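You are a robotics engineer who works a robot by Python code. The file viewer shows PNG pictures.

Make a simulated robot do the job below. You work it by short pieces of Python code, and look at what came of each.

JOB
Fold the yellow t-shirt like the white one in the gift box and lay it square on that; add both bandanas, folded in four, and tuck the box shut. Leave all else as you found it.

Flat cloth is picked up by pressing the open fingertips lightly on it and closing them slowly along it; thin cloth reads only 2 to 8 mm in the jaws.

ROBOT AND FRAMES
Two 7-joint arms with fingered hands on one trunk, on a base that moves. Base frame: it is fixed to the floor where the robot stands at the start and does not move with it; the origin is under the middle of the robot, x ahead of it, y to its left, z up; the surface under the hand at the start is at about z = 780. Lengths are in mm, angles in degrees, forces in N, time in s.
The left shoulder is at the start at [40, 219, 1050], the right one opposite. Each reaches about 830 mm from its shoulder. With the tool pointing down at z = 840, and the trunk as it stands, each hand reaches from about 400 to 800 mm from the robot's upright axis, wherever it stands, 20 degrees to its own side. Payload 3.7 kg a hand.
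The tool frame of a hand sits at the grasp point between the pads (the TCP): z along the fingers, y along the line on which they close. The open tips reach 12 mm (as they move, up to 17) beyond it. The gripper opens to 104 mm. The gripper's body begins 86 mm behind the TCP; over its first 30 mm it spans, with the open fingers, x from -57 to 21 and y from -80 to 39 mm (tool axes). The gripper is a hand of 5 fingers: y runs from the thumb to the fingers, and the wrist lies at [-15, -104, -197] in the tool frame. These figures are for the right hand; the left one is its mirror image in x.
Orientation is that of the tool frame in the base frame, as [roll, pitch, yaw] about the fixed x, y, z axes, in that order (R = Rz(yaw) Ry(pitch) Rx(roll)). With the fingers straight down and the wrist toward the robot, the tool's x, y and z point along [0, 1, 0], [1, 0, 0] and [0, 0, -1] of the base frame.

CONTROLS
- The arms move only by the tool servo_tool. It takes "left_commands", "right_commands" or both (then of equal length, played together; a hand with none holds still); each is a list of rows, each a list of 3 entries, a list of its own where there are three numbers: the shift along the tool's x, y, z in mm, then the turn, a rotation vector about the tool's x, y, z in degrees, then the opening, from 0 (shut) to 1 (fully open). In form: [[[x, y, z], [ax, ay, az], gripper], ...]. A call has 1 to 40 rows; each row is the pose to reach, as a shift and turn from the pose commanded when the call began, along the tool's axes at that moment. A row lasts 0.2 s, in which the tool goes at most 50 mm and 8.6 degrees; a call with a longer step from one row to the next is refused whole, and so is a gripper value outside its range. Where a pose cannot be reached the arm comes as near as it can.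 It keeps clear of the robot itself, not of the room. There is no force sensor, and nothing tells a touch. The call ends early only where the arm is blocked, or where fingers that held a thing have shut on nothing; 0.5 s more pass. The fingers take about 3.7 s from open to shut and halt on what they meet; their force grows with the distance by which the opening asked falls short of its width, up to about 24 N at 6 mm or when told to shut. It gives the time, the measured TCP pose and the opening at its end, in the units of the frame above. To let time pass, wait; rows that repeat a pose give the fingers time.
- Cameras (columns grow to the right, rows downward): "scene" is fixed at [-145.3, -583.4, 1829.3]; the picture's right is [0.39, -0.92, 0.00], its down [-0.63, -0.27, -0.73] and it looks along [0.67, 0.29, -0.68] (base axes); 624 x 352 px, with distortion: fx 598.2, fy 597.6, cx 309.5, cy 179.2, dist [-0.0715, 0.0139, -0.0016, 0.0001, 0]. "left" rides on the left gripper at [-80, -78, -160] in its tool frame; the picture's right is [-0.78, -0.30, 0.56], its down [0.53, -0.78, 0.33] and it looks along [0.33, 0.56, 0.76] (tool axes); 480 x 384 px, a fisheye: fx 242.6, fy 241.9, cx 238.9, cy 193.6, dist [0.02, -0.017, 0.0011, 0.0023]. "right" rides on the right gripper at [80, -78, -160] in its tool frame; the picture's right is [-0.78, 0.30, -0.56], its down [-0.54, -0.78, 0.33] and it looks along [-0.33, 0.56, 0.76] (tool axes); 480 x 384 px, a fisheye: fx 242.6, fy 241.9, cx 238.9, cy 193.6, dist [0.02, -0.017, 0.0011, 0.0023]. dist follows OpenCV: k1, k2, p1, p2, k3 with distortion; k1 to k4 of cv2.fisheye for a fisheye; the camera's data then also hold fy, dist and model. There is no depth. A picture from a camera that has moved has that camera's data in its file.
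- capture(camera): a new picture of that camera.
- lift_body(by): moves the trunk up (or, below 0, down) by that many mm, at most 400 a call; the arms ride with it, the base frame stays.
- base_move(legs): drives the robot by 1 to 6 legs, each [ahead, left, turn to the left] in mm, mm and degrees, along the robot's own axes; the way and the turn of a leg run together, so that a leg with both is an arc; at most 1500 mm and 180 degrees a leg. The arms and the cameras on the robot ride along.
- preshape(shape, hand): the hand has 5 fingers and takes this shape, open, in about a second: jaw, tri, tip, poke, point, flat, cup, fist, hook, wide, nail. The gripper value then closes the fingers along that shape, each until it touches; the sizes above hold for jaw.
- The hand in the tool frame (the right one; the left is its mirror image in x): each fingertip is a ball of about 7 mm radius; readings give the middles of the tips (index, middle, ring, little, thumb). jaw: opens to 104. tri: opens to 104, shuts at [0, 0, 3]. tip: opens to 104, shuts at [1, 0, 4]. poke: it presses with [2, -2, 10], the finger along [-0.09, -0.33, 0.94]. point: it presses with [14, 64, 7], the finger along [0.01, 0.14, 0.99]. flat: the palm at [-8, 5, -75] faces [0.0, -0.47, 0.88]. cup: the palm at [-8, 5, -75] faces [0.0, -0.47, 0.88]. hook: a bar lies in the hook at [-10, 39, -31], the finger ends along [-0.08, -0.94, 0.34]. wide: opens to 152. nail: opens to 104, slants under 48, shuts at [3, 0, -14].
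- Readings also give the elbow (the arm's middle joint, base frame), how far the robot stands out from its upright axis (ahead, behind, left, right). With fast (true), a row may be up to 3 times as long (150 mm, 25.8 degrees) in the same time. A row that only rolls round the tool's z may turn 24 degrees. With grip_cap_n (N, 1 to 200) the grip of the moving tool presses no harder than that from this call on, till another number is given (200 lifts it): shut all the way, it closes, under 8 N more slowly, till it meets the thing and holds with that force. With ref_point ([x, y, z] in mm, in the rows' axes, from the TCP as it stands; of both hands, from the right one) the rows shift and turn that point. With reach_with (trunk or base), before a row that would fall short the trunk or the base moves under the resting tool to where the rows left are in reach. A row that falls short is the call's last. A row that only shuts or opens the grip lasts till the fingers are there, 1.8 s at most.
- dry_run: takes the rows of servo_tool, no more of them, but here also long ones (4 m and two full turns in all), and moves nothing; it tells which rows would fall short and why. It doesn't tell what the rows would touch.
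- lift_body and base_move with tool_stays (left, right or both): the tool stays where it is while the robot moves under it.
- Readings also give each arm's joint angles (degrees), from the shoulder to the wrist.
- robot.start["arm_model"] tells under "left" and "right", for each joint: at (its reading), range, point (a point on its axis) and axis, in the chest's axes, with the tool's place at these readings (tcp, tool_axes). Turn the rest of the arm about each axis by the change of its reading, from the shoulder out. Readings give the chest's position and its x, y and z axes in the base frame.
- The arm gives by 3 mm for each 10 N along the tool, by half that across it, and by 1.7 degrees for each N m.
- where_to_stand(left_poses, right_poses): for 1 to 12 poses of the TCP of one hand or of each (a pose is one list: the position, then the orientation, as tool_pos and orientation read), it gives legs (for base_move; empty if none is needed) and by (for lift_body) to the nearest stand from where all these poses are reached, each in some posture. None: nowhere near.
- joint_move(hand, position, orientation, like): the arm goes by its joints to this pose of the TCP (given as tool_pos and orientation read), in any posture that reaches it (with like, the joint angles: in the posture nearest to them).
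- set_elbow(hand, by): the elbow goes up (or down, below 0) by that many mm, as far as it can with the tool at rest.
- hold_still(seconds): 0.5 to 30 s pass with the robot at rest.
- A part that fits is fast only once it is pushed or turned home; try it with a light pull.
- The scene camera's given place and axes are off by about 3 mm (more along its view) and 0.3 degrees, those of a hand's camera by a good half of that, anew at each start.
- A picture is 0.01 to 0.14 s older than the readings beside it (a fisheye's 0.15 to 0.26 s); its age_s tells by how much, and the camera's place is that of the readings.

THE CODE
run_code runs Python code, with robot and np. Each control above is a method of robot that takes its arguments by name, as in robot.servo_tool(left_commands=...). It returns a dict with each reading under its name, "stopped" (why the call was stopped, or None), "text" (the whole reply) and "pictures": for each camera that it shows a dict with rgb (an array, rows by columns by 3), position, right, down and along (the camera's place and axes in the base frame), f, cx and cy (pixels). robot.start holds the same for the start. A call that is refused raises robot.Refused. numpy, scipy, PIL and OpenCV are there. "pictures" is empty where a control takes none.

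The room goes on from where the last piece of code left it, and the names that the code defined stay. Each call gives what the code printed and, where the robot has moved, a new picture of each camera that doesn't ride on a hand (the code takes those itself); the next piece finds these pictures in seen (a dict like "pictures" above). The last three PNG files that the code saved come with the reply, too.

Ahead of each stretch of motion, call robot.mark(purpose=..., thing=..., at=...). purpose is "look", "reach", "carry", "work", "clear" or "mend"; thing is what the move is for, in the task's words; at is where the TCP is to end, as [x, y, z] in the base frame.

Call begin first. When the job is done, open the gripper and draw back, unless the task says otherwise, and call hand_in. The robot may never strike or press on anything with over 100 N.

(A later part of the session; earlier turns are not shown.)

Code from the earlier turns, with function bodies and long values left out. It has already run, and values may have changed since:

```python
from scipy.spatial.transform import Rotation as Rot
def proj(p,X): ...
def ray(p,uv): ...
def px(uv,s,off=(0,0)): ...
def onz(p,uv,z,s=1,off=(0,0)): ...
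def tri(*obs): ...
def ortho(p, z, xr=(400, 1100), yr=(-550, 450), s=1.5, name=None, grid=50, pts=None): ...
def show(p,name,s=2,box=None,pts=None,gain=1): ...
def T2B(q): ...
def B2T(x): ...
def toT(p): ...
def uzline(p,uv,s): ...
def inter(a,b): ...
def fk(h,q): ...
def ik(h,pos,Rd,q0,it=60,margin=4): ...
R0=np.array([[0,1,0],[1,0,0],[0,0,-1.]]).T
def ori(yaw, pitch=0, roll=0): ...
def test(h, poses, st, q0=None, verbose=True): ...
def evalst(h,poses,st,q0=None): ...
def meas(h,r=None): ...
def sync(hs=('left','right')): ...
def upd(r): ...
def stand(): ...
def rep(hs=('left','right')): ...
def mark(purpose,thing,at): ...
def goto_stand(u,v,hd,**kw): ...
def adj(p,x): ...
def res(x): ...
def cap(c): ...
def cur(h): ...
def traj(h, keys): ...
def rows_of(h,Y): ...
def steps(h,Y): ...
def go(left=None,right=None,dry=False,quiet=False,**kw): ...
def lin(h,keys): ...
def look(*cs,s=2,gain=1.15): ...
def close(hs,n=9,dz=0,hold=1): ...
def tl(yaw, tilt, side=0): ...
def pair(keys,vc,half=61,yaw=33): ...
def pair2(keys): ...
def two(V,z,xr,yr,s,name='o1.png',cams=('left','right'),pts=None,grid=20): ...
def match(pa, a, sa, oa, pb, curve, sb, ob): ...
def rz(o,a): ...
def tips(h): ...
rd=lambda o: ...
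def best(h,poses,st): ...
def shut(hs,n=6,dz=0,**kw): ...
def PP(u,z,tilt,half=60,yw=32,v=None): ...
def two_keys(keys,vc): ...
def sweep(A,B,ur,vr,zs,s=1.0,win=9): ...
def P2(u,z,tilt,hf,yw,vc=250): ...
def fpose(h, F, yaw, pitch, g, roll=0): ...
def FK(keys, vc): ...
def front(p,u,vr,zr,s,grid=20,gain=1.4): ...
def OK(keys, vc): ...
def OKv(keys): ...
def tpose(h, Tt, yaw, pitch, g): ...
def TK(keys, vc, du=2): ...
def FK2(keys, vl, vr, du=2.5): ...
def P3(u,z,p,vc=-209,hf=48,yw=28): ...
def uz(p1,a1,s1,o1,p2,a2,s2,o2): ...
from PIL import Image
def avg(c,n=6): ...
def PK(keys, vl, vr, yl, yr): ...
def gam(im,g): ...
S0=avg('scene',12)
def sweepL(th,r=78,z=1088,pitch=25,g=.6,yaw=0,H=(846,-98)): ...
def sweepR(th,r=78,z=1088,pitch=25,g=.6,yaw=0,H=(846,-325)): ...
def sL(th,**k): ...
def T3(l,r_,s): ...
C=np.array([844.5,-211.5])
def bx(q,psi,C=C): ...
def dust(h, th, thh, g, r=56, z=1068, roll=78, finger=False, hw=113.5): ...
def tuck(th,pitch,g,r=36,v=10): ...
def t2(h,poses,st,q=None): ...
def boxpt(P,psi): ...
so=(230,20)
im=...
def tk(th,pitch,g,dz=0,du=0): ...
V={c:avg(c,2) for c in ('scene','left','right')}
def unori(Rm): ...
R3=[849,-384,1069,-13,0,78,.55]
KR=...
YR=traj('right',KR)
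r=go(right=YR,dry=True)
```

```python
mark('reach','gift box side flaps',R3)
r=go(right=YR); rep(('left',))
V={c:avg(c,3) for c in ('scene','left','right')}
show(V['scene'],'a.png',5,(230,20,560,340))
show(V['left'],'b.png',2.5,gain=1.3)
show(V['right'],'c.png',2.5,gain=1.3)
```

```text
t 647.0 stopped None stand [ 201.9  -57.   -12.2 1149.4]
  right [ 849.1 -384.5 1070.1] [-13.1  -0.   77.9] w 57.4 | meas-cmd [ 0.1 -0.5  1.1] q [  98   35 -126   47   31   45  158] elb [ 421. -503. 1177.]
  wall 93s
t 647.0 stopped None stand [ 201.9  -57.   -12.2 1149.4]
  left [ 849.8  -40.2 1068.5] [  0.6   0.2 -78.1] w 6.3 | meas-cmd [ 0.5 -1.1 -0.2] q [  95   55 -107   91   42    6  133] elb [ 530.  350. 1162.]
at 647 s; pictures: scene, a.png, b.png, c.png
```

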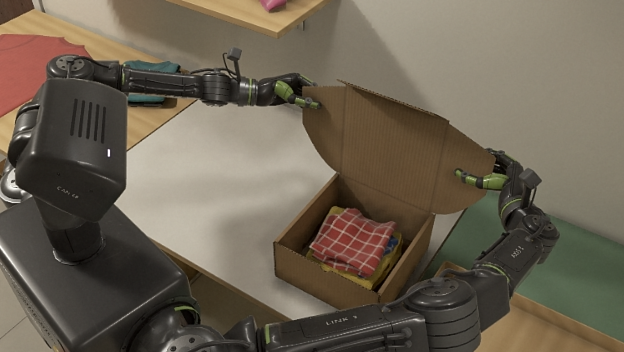

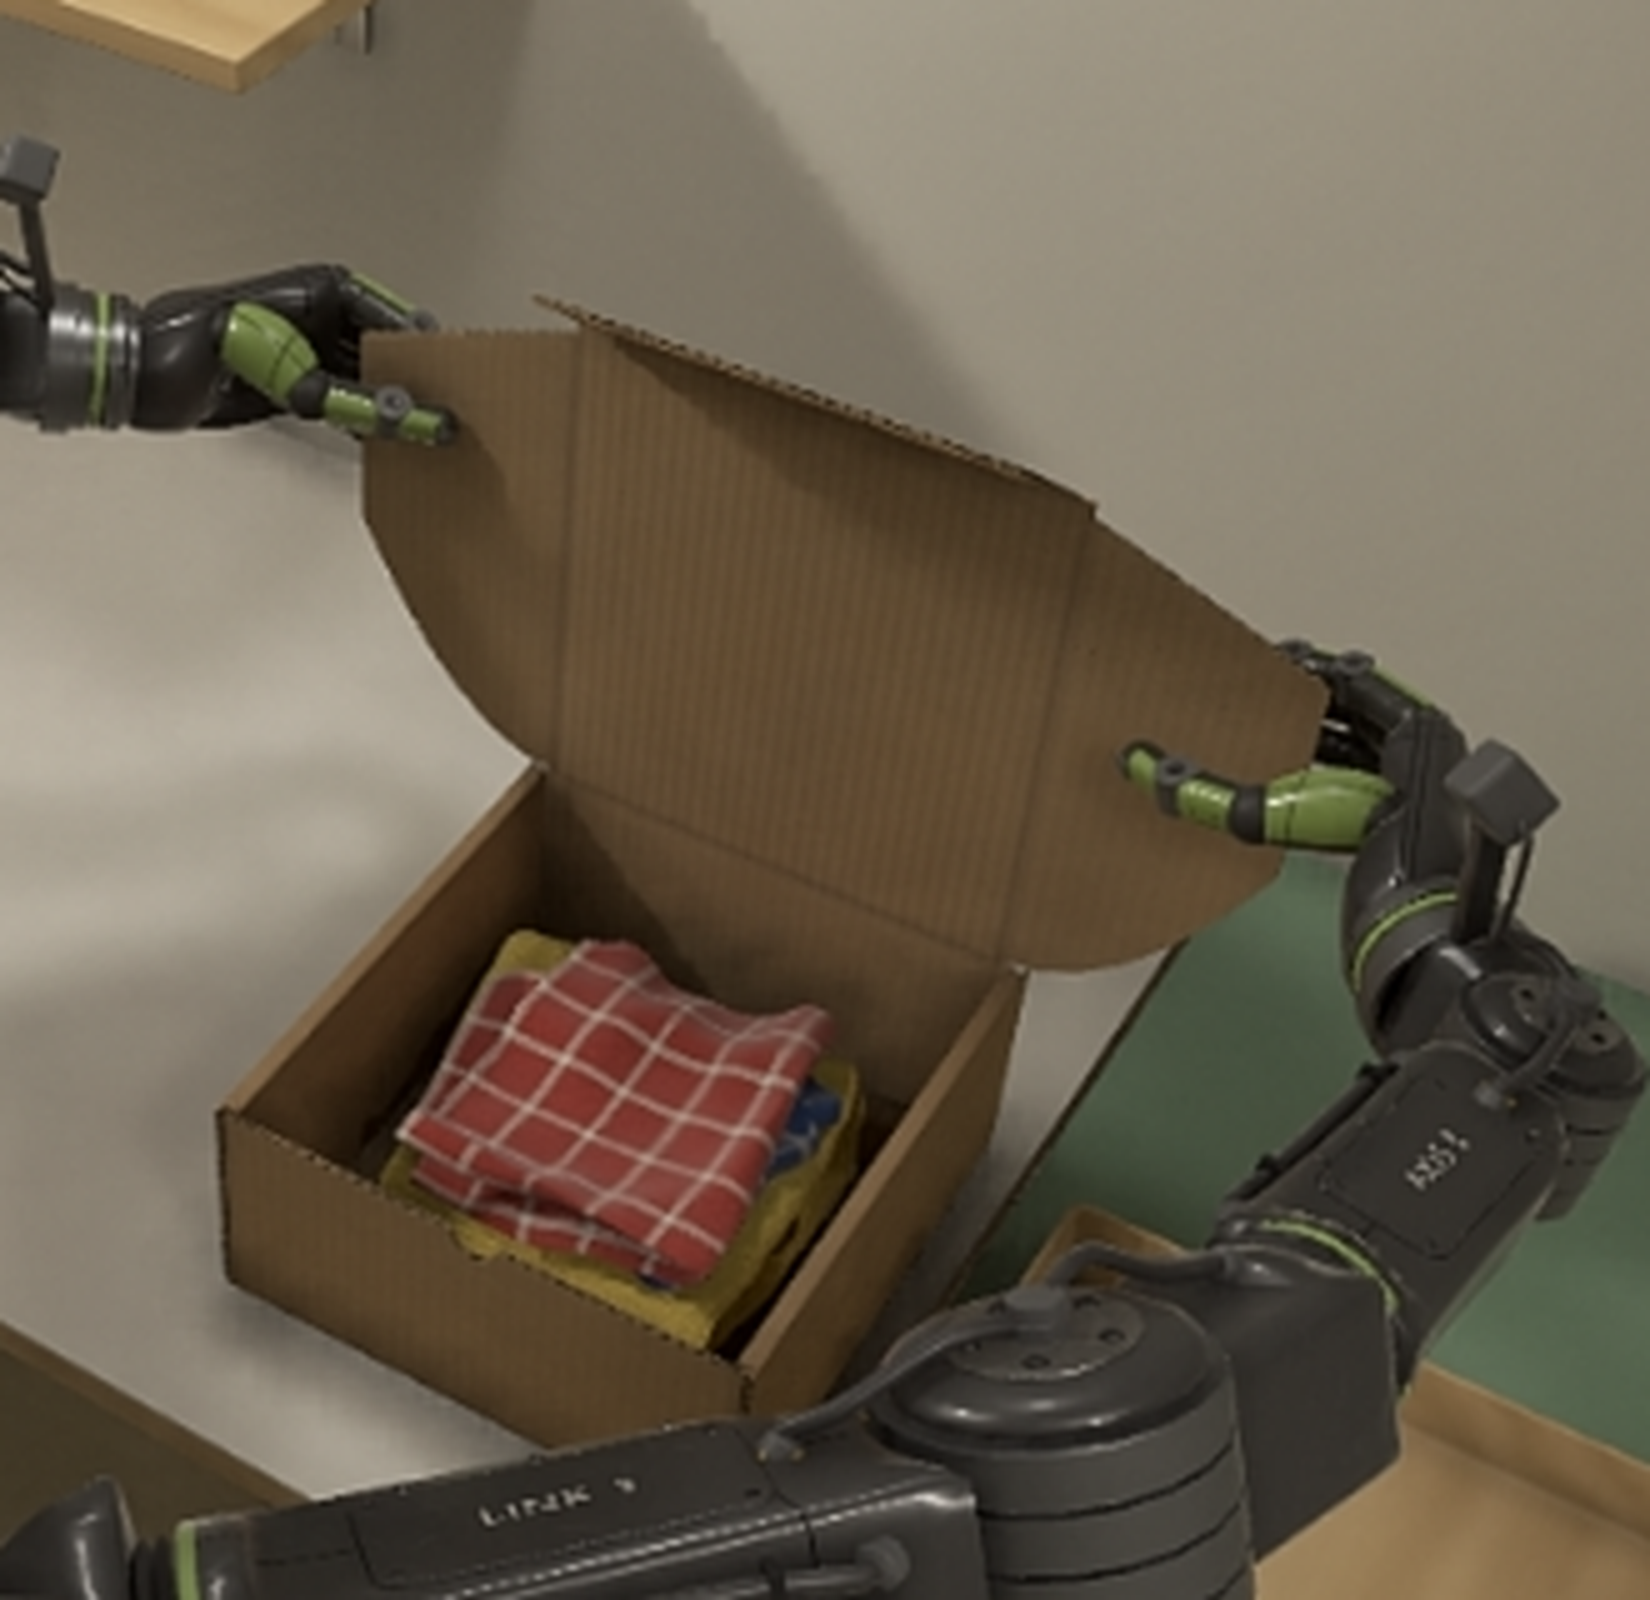

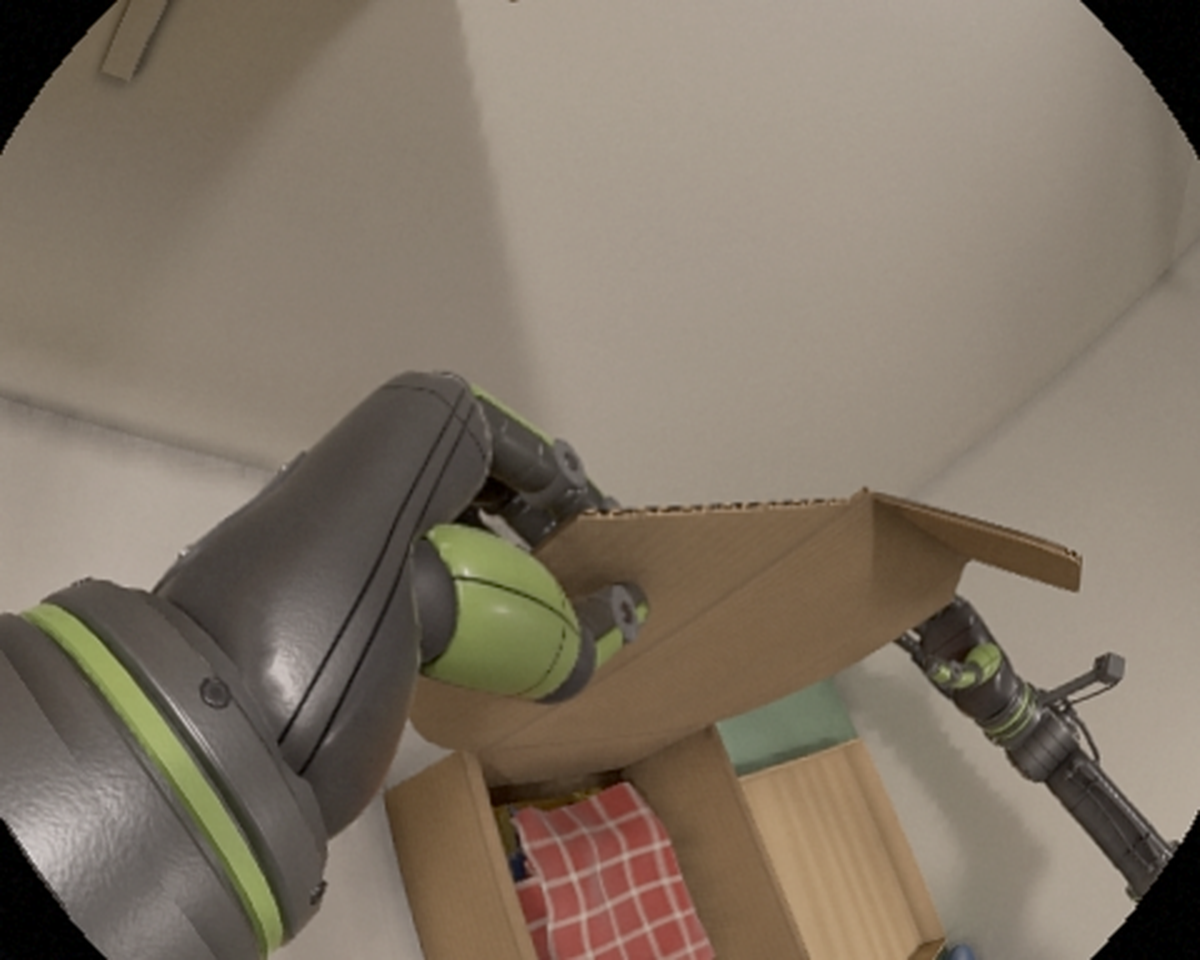

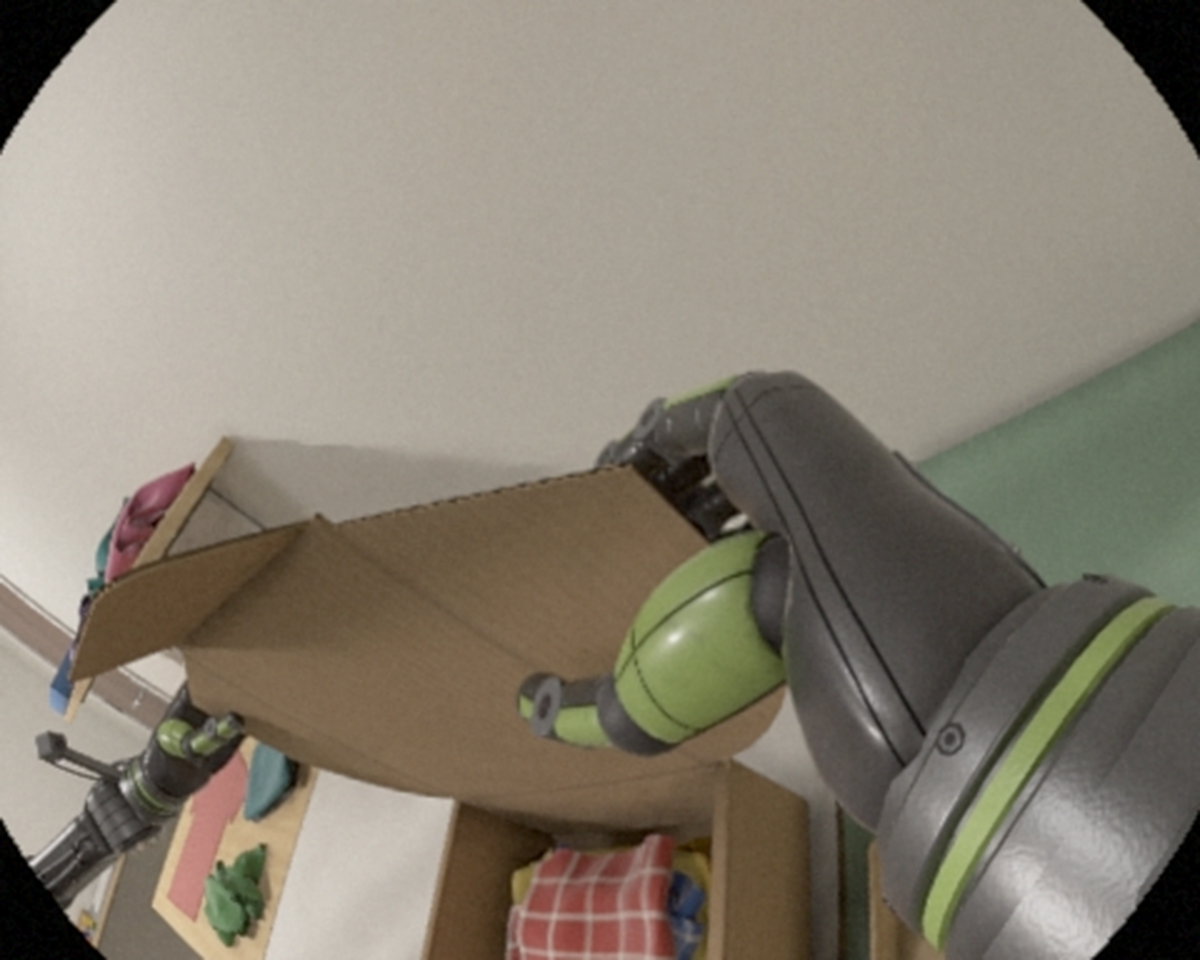

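```python
rep()
print('L flap tip',tri((V['left'],(580,514),2.5),(V['scene'],(362,333),5,so)))
print('lid TL',tri((V['left'],(865,490),2.5),(V['right'],(181,646),2.5)))
print('lid TR',tri((V['right'],(318,515),2.5),(V['scene'],(1097,506),5,so)))
print('R tip',tri((V['right'],(631,465),2.5),(V['scene'],(1330,690),5,so)))
print('hinge L',tri((V['left'],(467,752),2.5),(V['right'],(455,800),2.5),(V['scene'],(538,765),5,so)))
print('hinge R',tri((V['left'],(714,725),2.5),(V['right'],(730,761),2.5),(V['scene'],(1026,972),5,so)))
print('FL top',onz(V['scene'],(218,1110),893,5,so),'FL bottom',onz(V['scene'],(228,1280),780,5,so),'FR',onz(V['scene'],(748,1380),893,5,so))
print('tuck corner L',tri((V['left'],(1075,553),2.5),(V['right'],(75,678),2.5),(V['scene'],(535,297),5,so)))
print('tuck corner R',tri((V['left'],(1078,590),2.5),(V['right'],(98,592),2.5)))
```

```text
t 647.0 stopped None stand [ 201.9  -57.   -12.2 1149.4]
  left [ 849.8  -40.2 1068.5] [  0.6   0.2 -78.1] w 6.3 | meas-cmd [ 0.5 -1.1 -0.2] q [  95   55 -107   91   42    6  133] elb [ 530.  350. 1162.]
  right [ 849.1 -384.5 1070.1] [-13.1  -0.   77.9] w 57.4 | meas-cmd [ 0.1 -0.5  1.1] q [  98   35 -126   47   31   45  158] elb [ 421. -503. 1177.]
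L flap tip (array([8.5030e+02, 8.0000e-01, 1.0998e+03]), [0.0, 0.0])
lid TL (array([ 853.2, -100.4, 1140.4]), [1.9, 1.9])
lid TR (array([ 852.1, -330.4, 1145.1]), [0.4, 0.4])
R tip (array([ 847.1, -433.1, 1107.7]), [0.7, 0.7])
hinge L (array([850.6, -91.5, 895.1]), [1.9, 2.7, 3.0])
hinge R (array([ 856.5, -336.3,  891.8]), [2.0, 1.6, 2.5])
FL top [601.43220565 -93.12830771 893.        ] FL bottom [601.00091589 -92.98807313 780.        ] FR [ 602.09951798 -340.97862959  893.        ]
tuck corner L (array([ 794.8, -116.1, 1190.2]), [0.6, 1.7, 1.1])
tuck corner R (array([ 796.6, -299.3, 1191.2]), [1.4, 1.4])
at 647 s; pictures: none, as the robot has not moved
```

```python
ims=[front(V[c],850.5,(-450,20),(870,1160),2.0) for c in ('scene','right','left')]
Image.fromarray(np.vstack(ims)).save('a.png')
```

```text
at 647 s; pictures: a.png
```

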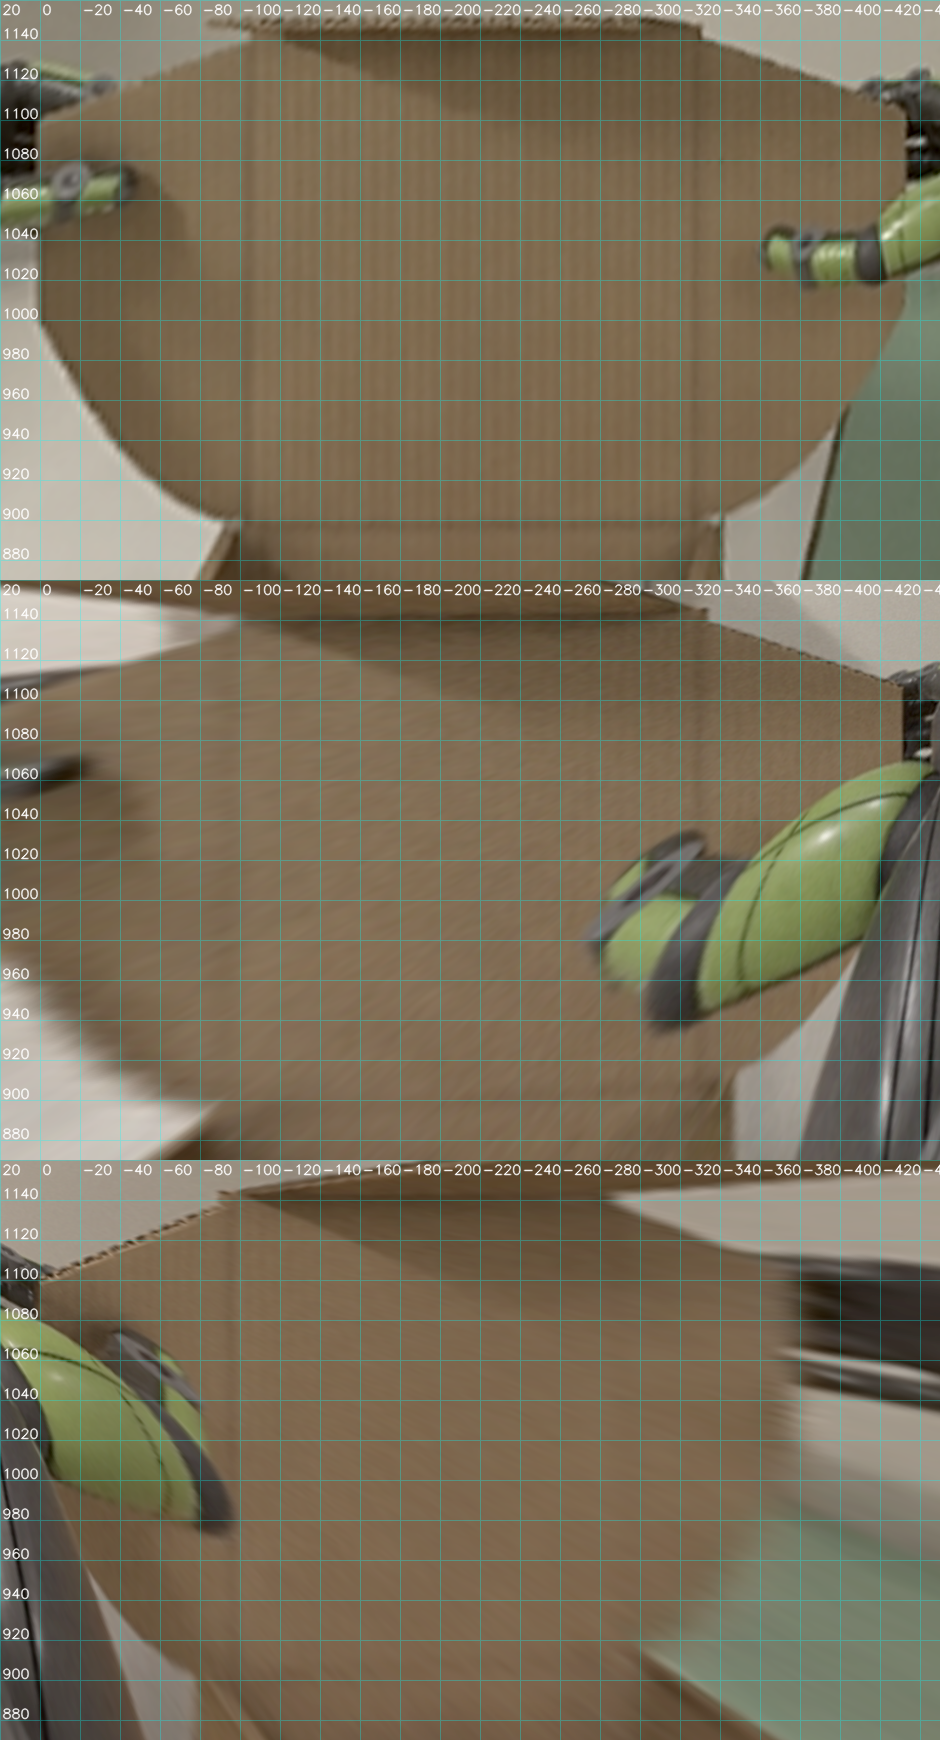

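```python
C[:]=[854.0,-215.3]; PSI=1.1
def dust2(h,th,thh,g,al=0,r=57,s0=176,roll=78,w=0.,psi=None,hw=113.5):
    # w=0: pinch centre on the flap; w=1: middle fingertip on the flap's outer face. al = lid tilt
    sg=1 if h=='left' else -1; t=np.radians(th); a=np.radians(al)
    Rm=ori(sg*thh,0,-sg*roll); mid=np.array([sg*11.,0,0])
    Rm0=Rm
    d=r*np.sin(t); lat=hw+r*np.cos(t); s=s0
    P=np.array([-d,sg*lat,s])+Rm@mid           # middle finger's place with the lid upright
    n=np.array([np.cos(t),sg*np.sin(t),0])
    P=P+7.0*n
    P=np.array([P[0]*np.cos(a)-P[2]*np.sin(a),P[1],892+P[2]*np.cos(a)+P[0]*np.sin(a)])
    q=P-Rm@(mid+np.array([0,7+52*g,3.5]))
    return bx(np.r_[q,sg*thh,0,-sg*roll,g],PSI if psi is None else psi)
seq=[(0,12,0,0),(20,32,0,0),(45,57,0,0),(58,60,0,0),(75,56,.3,0),(94,50,.6,0),(94,48,.65,20),(94,45,.65,40),(93,43,.65,53)]
for h in ('left','right'): t2(h,[dust2(h,*a) for a in seq],stand())
```

```text
l [ 850  -43 1069   13    0  -78] err 0.0 [ 64  54 -64 100  32 -22 127] elb [ 520.  351. 1067.] wr [ 704.  124. 1095.]
l [ 830  -47 1069   33    0  -78] err 0.0 [ 47  42 -46 114   4 -57 138] elb [515. 307. 993.] wr [ 636.   60. 1095.]
l [ 809  -61 1069   58    0  -78] err 0.0 [ 47  22 -50 115 -23 -92 142] elb [532. 205. 955.] wr [ 587.  -46. 1095.]
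l [ 800  -71 1069   61    0  -78] err 0.0 [ 46  17 -50 113 -28 -96 141] elb [530. 181. 947.] wr [ 578.  -68. 1095.]
l [ 783  -98 1069   57    0  -78] err 0.0 [ 45  15 -51 115 -29 -95 138] elb [524. 166. 939.] wr [ 562.  -80. 1095.]
l [ 768 -127 1069   51    0  -78] err 0.0 [ 44  13 -51 116 -27 -92 136] elb [518. 156. 932.] wr [ 550.  -86. 1095.]
l [ 712 -130 1039   49    0  -78] err 0.0 [ 36  13 -55 124 -35 -94 136] elb [486. 164. 902.] wr [ 496.  -80. 1065.]
l [ 671 -129  992   46    0  -78] err 0.0 [ 26  16 -60 127 -42 -90 140] elb [445. 188. 877.] wr [ 458.  -68. 1019.]
l [ 654 -127  956   44    0  -78] err 0.0 [ 20  19 -62 127 -46 -84 144] elb [417. 209. 865.] wr [443. -59. 982.]
r [ 857 -388 1069  -11    0   78] err 0.0 [  94   29 -125   32   29   55  162] elb [ 444. -474. 1157.] wr [ 717. -560. 1095.]
r [ 837 -384 1069  -31    0   78] err 0.0 [  95   49 -110   76   37    9  141] elb [ 365. -545. 1165.] wr [ 646. -499. 1095.]
r [ 815 -371 1069  -56    0   78] err 0.1 [ 61  48 -61 101   9 -42 147] elb [ 343. -540. 1053.] wr [ 594. -394. 1095.]
r [ 806 -362 1069  -59    0   78] err 0.0 [ 59  47 -58 105   6 -49 147] elb [ 345. -534. 1040.] wr [ 584. -373. 1095.]
r [ 788 -335 1069  -55    0   78] err 0.0 [ 56  47 -57 109   7 -49 146] elb [ 338. -536. 1035.] wr [ 567. -362. 1095.]
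r [ 771 -306 1069  -49    0   78] err 0.0 [ 55  48 -56 112  10 -46 143] elb [ 333. -538. 1032.] wr [ 555. -357. 1095.]
r [ 716 -306 1039  -47    0   78] err 0.0 [ 44  55 -53 122   4 -44 147] elb [ 282. -554. 1020.] wr [ 501. -364. 1065.]
r [ 675 -309  992  -44    0   78] err 0.0 [ 30  60 -48 125  -7 -36 152] elb [ 233. -559. 1008.] wr [ 464. -378. 1019.]
r [ 658 -311  956  -42    0   78] err 0.0 [ 19  60 -43 123 -14 -29 155] elb [ 207. -553.  993.] wr [ 449. -387.  982.]
at 647 s; pictures: none, as the robot has not moved
```

```python
Lp=dust2('left',0,10,0,r=58); Rp=dust2('right',0,12,0,r=56)
b=Rp.copy(); b[6]=.22
mark('reach','gift box side flaps',Rp)
r=go(left=lin('left',[(6,cur('left')),(10,Lp)]),right=lin('right',[(6,b),(10,Rp)]))
print(r['left_fingertips'],r['right_fingertips'])
ths=[3,8,14,20,26,32,38,44,49,54,57,58]; thh=[15,20,26,32,38,44,50,55,58,60,60,60]
YL=np.array([dust2('left',a,b_,0,r=58) for a,b_ in zip(ths,thh)]);YR=np.array([dust2('right',a,b_,0,r=56) for a,b_ in zip(ths,thh)])
mark('work','gift box side flaps',YR[-1])
r=go(left=YL,right=YR)
print(r['left_fingertips'],r['right_fingertips'])
V={c:avg(c,2) for c in ('scene','left','right')}
show(V['scene'],'a.png',5,(230,20,560,340))
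show(V['left'],'b.png',2.5,gain=1.3)
show(V['right'],'c.png',2.5,gain=1.3)
```

```text
t 650.2 stopped None stand [ 201.9  -57.   -12.2 1149.4]
  left [ 849.7  -42.1 1069.4] [ 11.   -0.  -78.1] w 6.6 | meas-cmd [-0.5 -0.4  0.7] q [ 71  56 -74 100  31 -16 132] elb [ 518.  356. 1093.]
  right [ 856.2 -385.9 1069.7] [-10.9   0.1  78. ] w 0.0 | meas-cmd [-0.6  0.7  1. ] q [  96   31 -126   37   30   52  160] elb [ 437. -485. 1166.]
  wall 59s
[[-5.5, 7.9, 2.4], [9.7, 9.0, 2.0], [26.5, 8.1, -0.6], [41.8, 9.9, -11.5], [-1.1, -4.2, 0.9]] [[5.8, 4.0, 3.3], [-9.2, 3.8, 4.1], [-28.2, 4.0, 0.2], [-42.0, 6.0, -11.5], [1.0, -8.6, 1.7]]
t 653.1 stopped None stand [ 201.9  -57.   -12.2 1149.7]
  left [ 798.3  -69.7 1070.9] [ 61.2   0.1 -77.9] w 6.6 | meas-cmd [-1.   0.8  2.2] q [  52   22  -56  115  -23 -100  146] elb [544. 197. 972.]
  right [ 803.7 -365.2 1075.1] [-59.3   0.6  77.9] w 0.0 | meas-cmd [-2.8 -4.2  6.4] q [ 61  48 -61 106   5 -50 149] elb [ 346. -542. 1050.]
  wall 101s
[[-3.7, 8.5, 2.5], [11.3, 8.9, 3.6], [26.0, 9.0, -0.2], [42.1, 11.0, -13.1], [0.2, -3.5, 1.7]] [[5.8, 4.0, 3.3], [-11.8, 3.7, 4.4], [-28.4, 4.7, -0.2], [-43.4, 6.0, -12.0], [1.3, -7.8, 1.7]]
at 653 s; pictures: scene, a.png, b.png, c.png
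```

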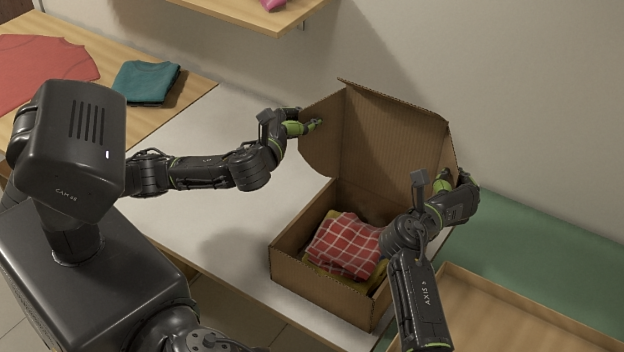

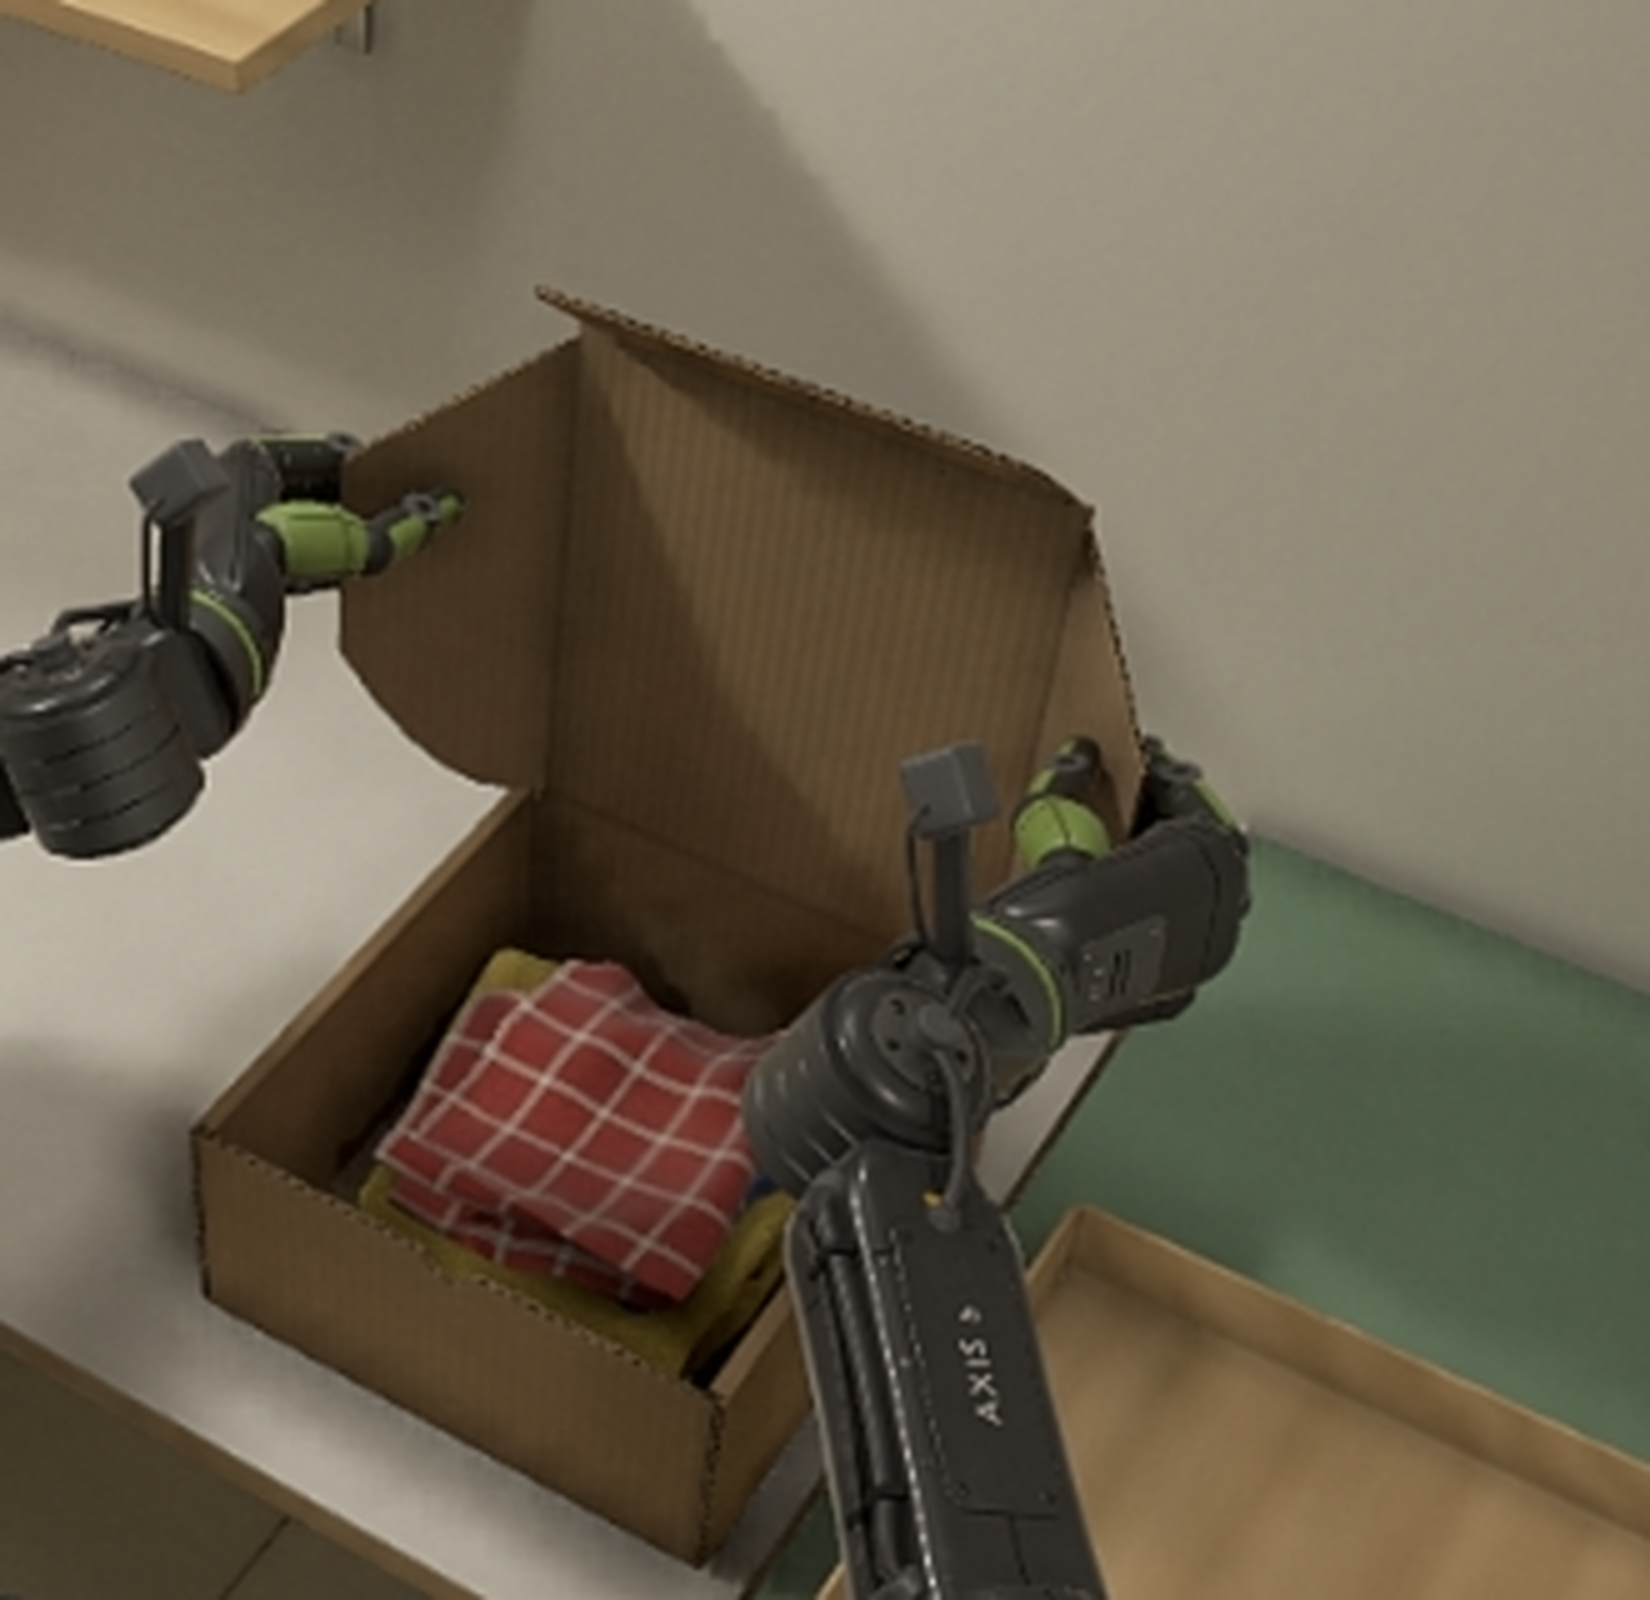

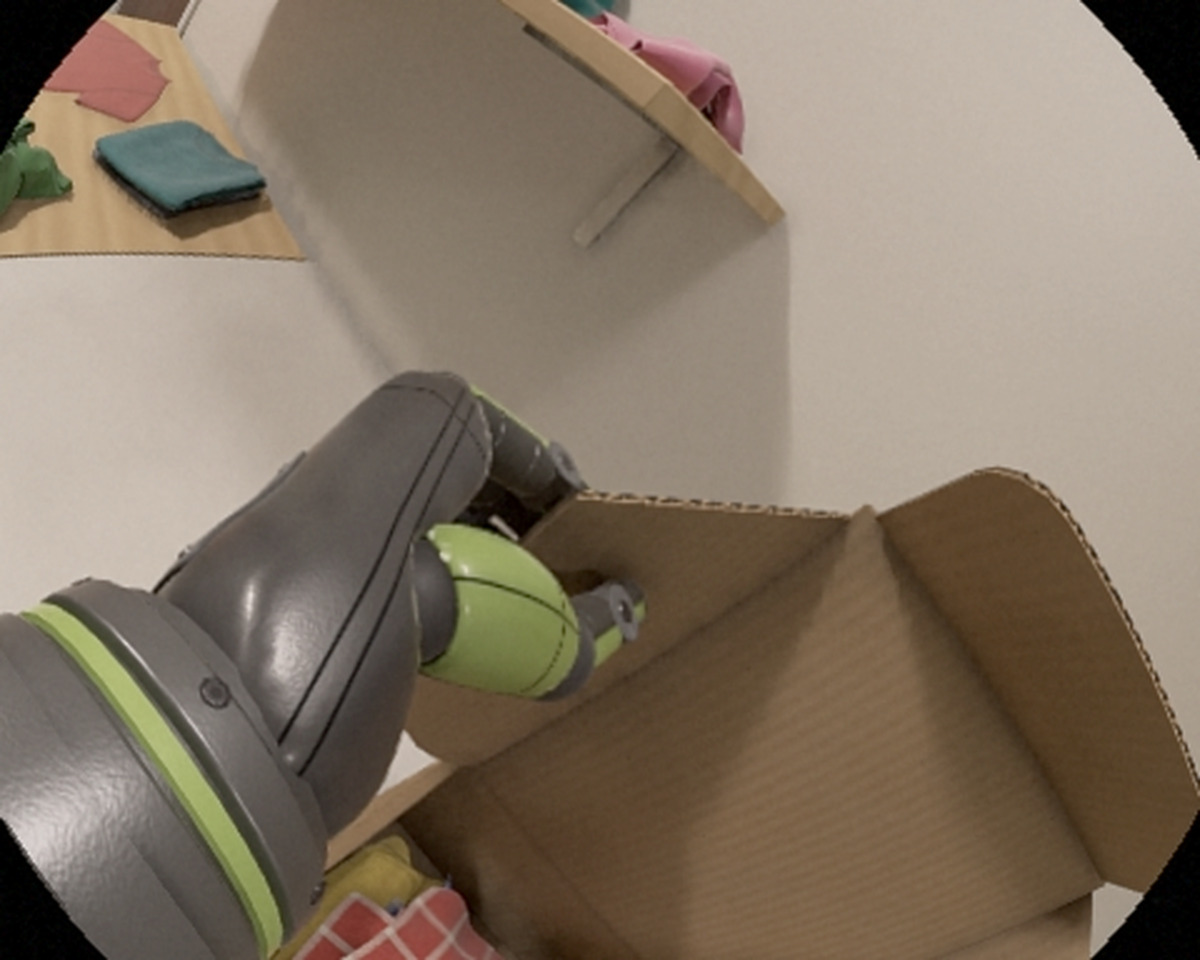

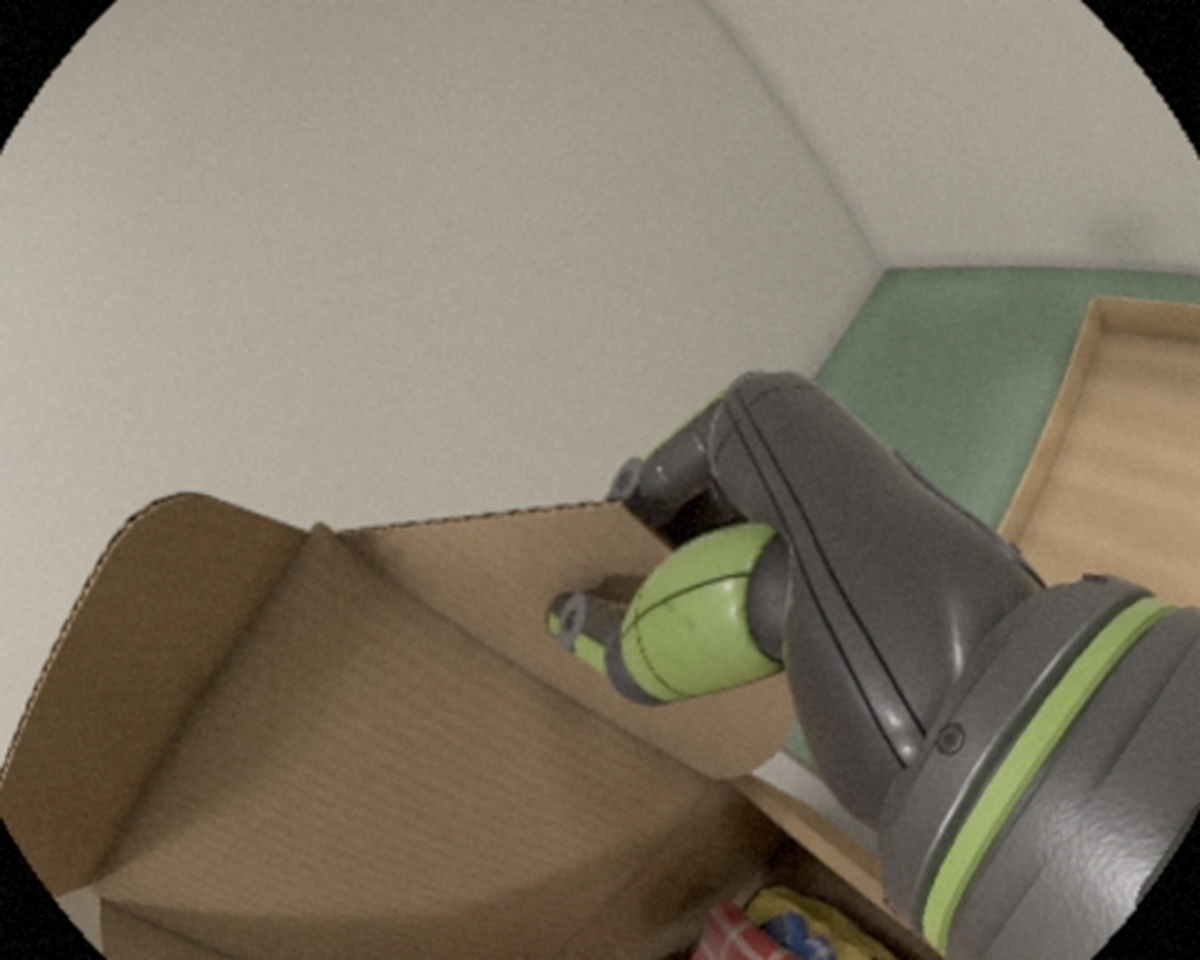

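```python
print('L flap tip',tri((V['left'],(578,494),2.5),(V['scene'],(346,458),5,so)),onz(V['left'],(578,494),1100,2.5))
print('lid TL',tri((V['left'],(867,506),2.5),(V['right'],(92,886),2.5)))
print('lid TR',tri((V['right'],(319,523),2.5),(V['left'],(1106,884),2.5),(V['scene'],(1092,510),5,so)))
print('R tip',tri((V['right'],(622,503),2.5),(V['scene'],(1143,762),5,so)),onz(V['right'],(622,503),1102,2.5))
print('hinge L',tri((V['left'],(462,768),2.5),(V['scene'],(537,792),5,so)),onz(V['scene'],(537,792),895,5,so))
print('hinge R',onz(V['right'],(722,779),895,2.5))
print('FL top',onz(V['scene'],(193,1133),893,5,so),'FL bottom',onz(V['scene'],(205,1295),780,5,so),'FR',onz(V['scene'],(718,1402),893,5,so),'FR bottom',onz(V['scene'],(700,1566),780,5,so))
print('L flap lower corner',onz(V['scene'],(340,648),1003,5,so))
```

```text
L flap tip (array([ 773.9,  -42.8, 1098.8]), [0.3, 0.3]) [ 772.45254771  -42.92686348 1100.        ]
lid TL (array([ 856.5, -100.9, 1142. ]), [1.0, 1.0])
lid TR (array([ 855.7, -326.2, 1142.7]), [2.8, 1.1, 2.8])
R tip (array([ 772.6, -390.2, 1105.5]), [0.4, 0.4]) [ 777.41971374 -391.23049806 1102.        ]
hinge L (array([841.3, -99. , 887.4]), [1.8, 1.8]) [ 836.53279619 -103.06512877  895.        ]
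hinge R [ 843.33003477 -327.23839651  895.        ]
FL top [585.68475882 -91.90579704 893.        ] FL bottom [588.76555914 -89.43001749 780.        ] FR [ 586.9585299  -336.37410594  893.        ] FR bottom [ 587.78214567 -337.32521526  780.        ]
L flap lower corner [ 766.22525578  -43.56087014 1003.        ]
at 653 s; pictures: none, as the robot has not moved
```

```python
C[:]=[838.5,-213.7]; PSI=0.3
def lidco(P,al):
    q=boxpt(P,PSI); a=np.radians(al); x=q[0]; z=q[2]-892
    return np.array([-(x*np.cos(a)+z*np.sin(a)),q[1],z*np.cos(a)-x*np.sin(a)])   # d, lateral, s
for h in ('left','right'):
    print(h,lidco(tips(h)[1],-4).round(1),lidco(tips(h)[4],-4).round(1)); print(cur(h).round(1),dust2(h,56,60,0,-4,r=57,s0=178).round(1))
seq=[(61,60,0,-3.6),(65,60,0,-3.2),(70,60,0,-2.8),(74,59,.05,-2.4),(77,58,.10,-2),(80,57,.15,-1.6),(83,56,.2,-1.2),(86,55,.25,-.8),(88,54,.3,-.5),(91,53,.35,-.2),(93,52,.4,0),(95,51,.45,0),(96,50,.5,0),(97,50,.55,0)]
Y={}
for h in ('left','right'):
    Yh=np.array([dust2(h,*a,r=57,s0=178) for a in seq]); off=cur(h)-dust2(h,57,60,0,-4,r=57,s0=178)
    Y[h]=Yh+np.clip(1-np.arange(1,len(seq)+1)/5,0,1)[:,None]*off; print(off.round(1))
print(Y['left'].round(1)[[0,3,7,-1]],Y['right'].round(1)[[0,3,7,-1]])
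r=go(**Y,dry=True)
```

```text
left [ 45.7 151.4 164.3] [ 52.1 140.4 175.1]
[ 799.3  -70.5 1068.7   61.1   -0.   -78.     0. ] [ 799.7  -67.1 1073.5   60.3    0.   -78.     0. ]
right [  43.9 -153.6  168. ] [  50.6 -143.6  180.8]
[ 806.5 -361.  1068.7  -58.9   -0.    78.     0. ] [ 801.2 -360.7 1073.5  -59.7    0.    78.     0. ]
[ 0.2 -2.7 -4.8  0.8 -0.   0.   0. ]
[ 6.  -1.  -4.8  0.8 -0.   0.   0. ]
[[ 7.9560e+02 -7.3100e+01  1.0696e+03  6.0900e+01  0.0000e+00 -7.8000e+01  0.0000e+00]
 [ 7.8420e+02 -8.5000e+01  1.0719e+03  5.9500e+01  0.0000e+00 -7.8000e+01  0.0000e+00]
 [ 7.6960e+02 -1.0400e+02  1.0715e+03  5.5300e+01  0.0000e+00 -7.8000e+01  2.0000e-01]
 [ 7.5510e+02 -1.2570e+02  1.0707e+03  5.0300e+01  0.0000e+00 -7.8000e+01  6.0000e-01]] [[ 8.0170e+02 -3.5770e+02  1.0696e+03 -5.9100e+01  0.0000e+00  7.8000e+01  0.0000e+00]
 [ 7.8670e+02 -3.4370e+02  1.0719e+03 -5.8500e+01  0.0000e+00  7.8000e+01  0.0000e+00]
 [ 7.7080e+02 -3.2410e+02  1.0715e+03 -5.4700e+01  0.0000e+00  7.8000e+01  2.0000e-01]
 [ 7.5600e+02 -3.0260e+02  1.0707e+03 -4.9700e+01  0.0000e+00  7.8000e+01  6.0000e-01]]
{'left': (np.float64(6.8), np.float64(1.2)), 'right': (np.float64(8.1), np.float64(1.0))}
every row is in reach
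left fingertips at the last pose, as now bent (base frame): [[729.0, -258.0, 1074.0], [727.0, -256.0, 1060.0], [723.0, -251.0, 1046.0], [714.0, -238.0, 1033.0], [717.0, -265.0, 1071.0]]
right fingertips at the last pose, as now bent (base frame): [[694.0, -435.0, 1076.0], [691.0, -437.0, 1060.0], [685.0, -442.0, 1044.0], [673.0, -450.0, 1032.0], [686.0, -427.0, 1072.0]]
at 653 s; pictures: scene
```

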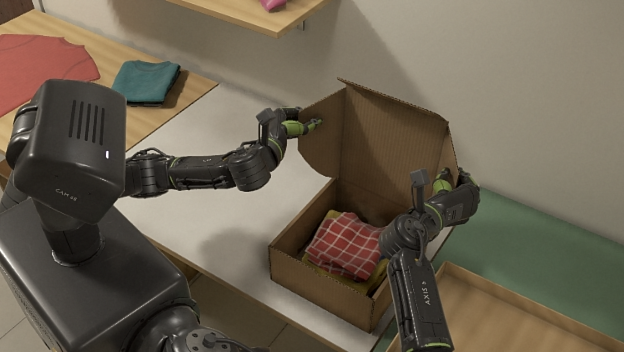

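```python
mark('work','gift box side flaps',Y['right'][-1])
r=go(**Y)
print(r['left_fingertips'],r['right_fingertips'])
print(tips('left').round(1),tips('right').round(1))
V={c:avg(c,3) for c in ('scene','left','right')}
show(V['scene'],'a.png',5,(230,20,560,340))
show(V['left'],'b.png',2.5,gain=1.3)
show(V['right'],'c.png',2.5,gain=1.3)
```

```text
t 656.4 stopped None stand [ 201.9  -57.   -12.2 1150.4]
  left [ 755.1 -125.  1072. ] [ 50.9  -0.3 -78. ] w 61.7 | meas-cmd [0.  0.7 1.3] q [ 48  17 -57 120 -23 -97 142] elb [533. 173. 954.]
  right [ 754.4 -303.4 1071.5] [-49.9  -0.1  78.2] w 58.7 | meas-cmd [-1.6 -0.8  0.8] q [ 58  50 -61 117   7 -50 148] elb [ 328. -549. 1044.]
  wall 84s
[[-6.4, 42.0, 4.1], [10.4, 39.6, 3.1], [27.1, 36.9, -0.3], [41.9, 37.5, -13.2], [0.3, -37.0, 3.3]] [[5.8, 38.9, 3.4], [-12.3, 37.0, 4.5], [-27.6, 36.6, 0.7], [-42.6, 37.7, -12.0], [-0.7, -36.6, 2.7]]
[[ 785.8  -95.7 1077.2]
 [ 780.7  -94.8 1061. ]
 [ 773.7  -92.7 1045.4]
 [ 761.8  -82.4 1033.6]
 [ 734.3 -155.7 1071.2]] [[ 782.9 -330.3 1076.4]
 [ 779.7 -330.5 1058.5]
 [ 774.2 -334.6 1044.3]
 [ 763.  -345.4 1032.2]
 [ 732.8 -273.8 1070.3]]
at 657 s; pictures: scene, a.png, b.png, c.png
```

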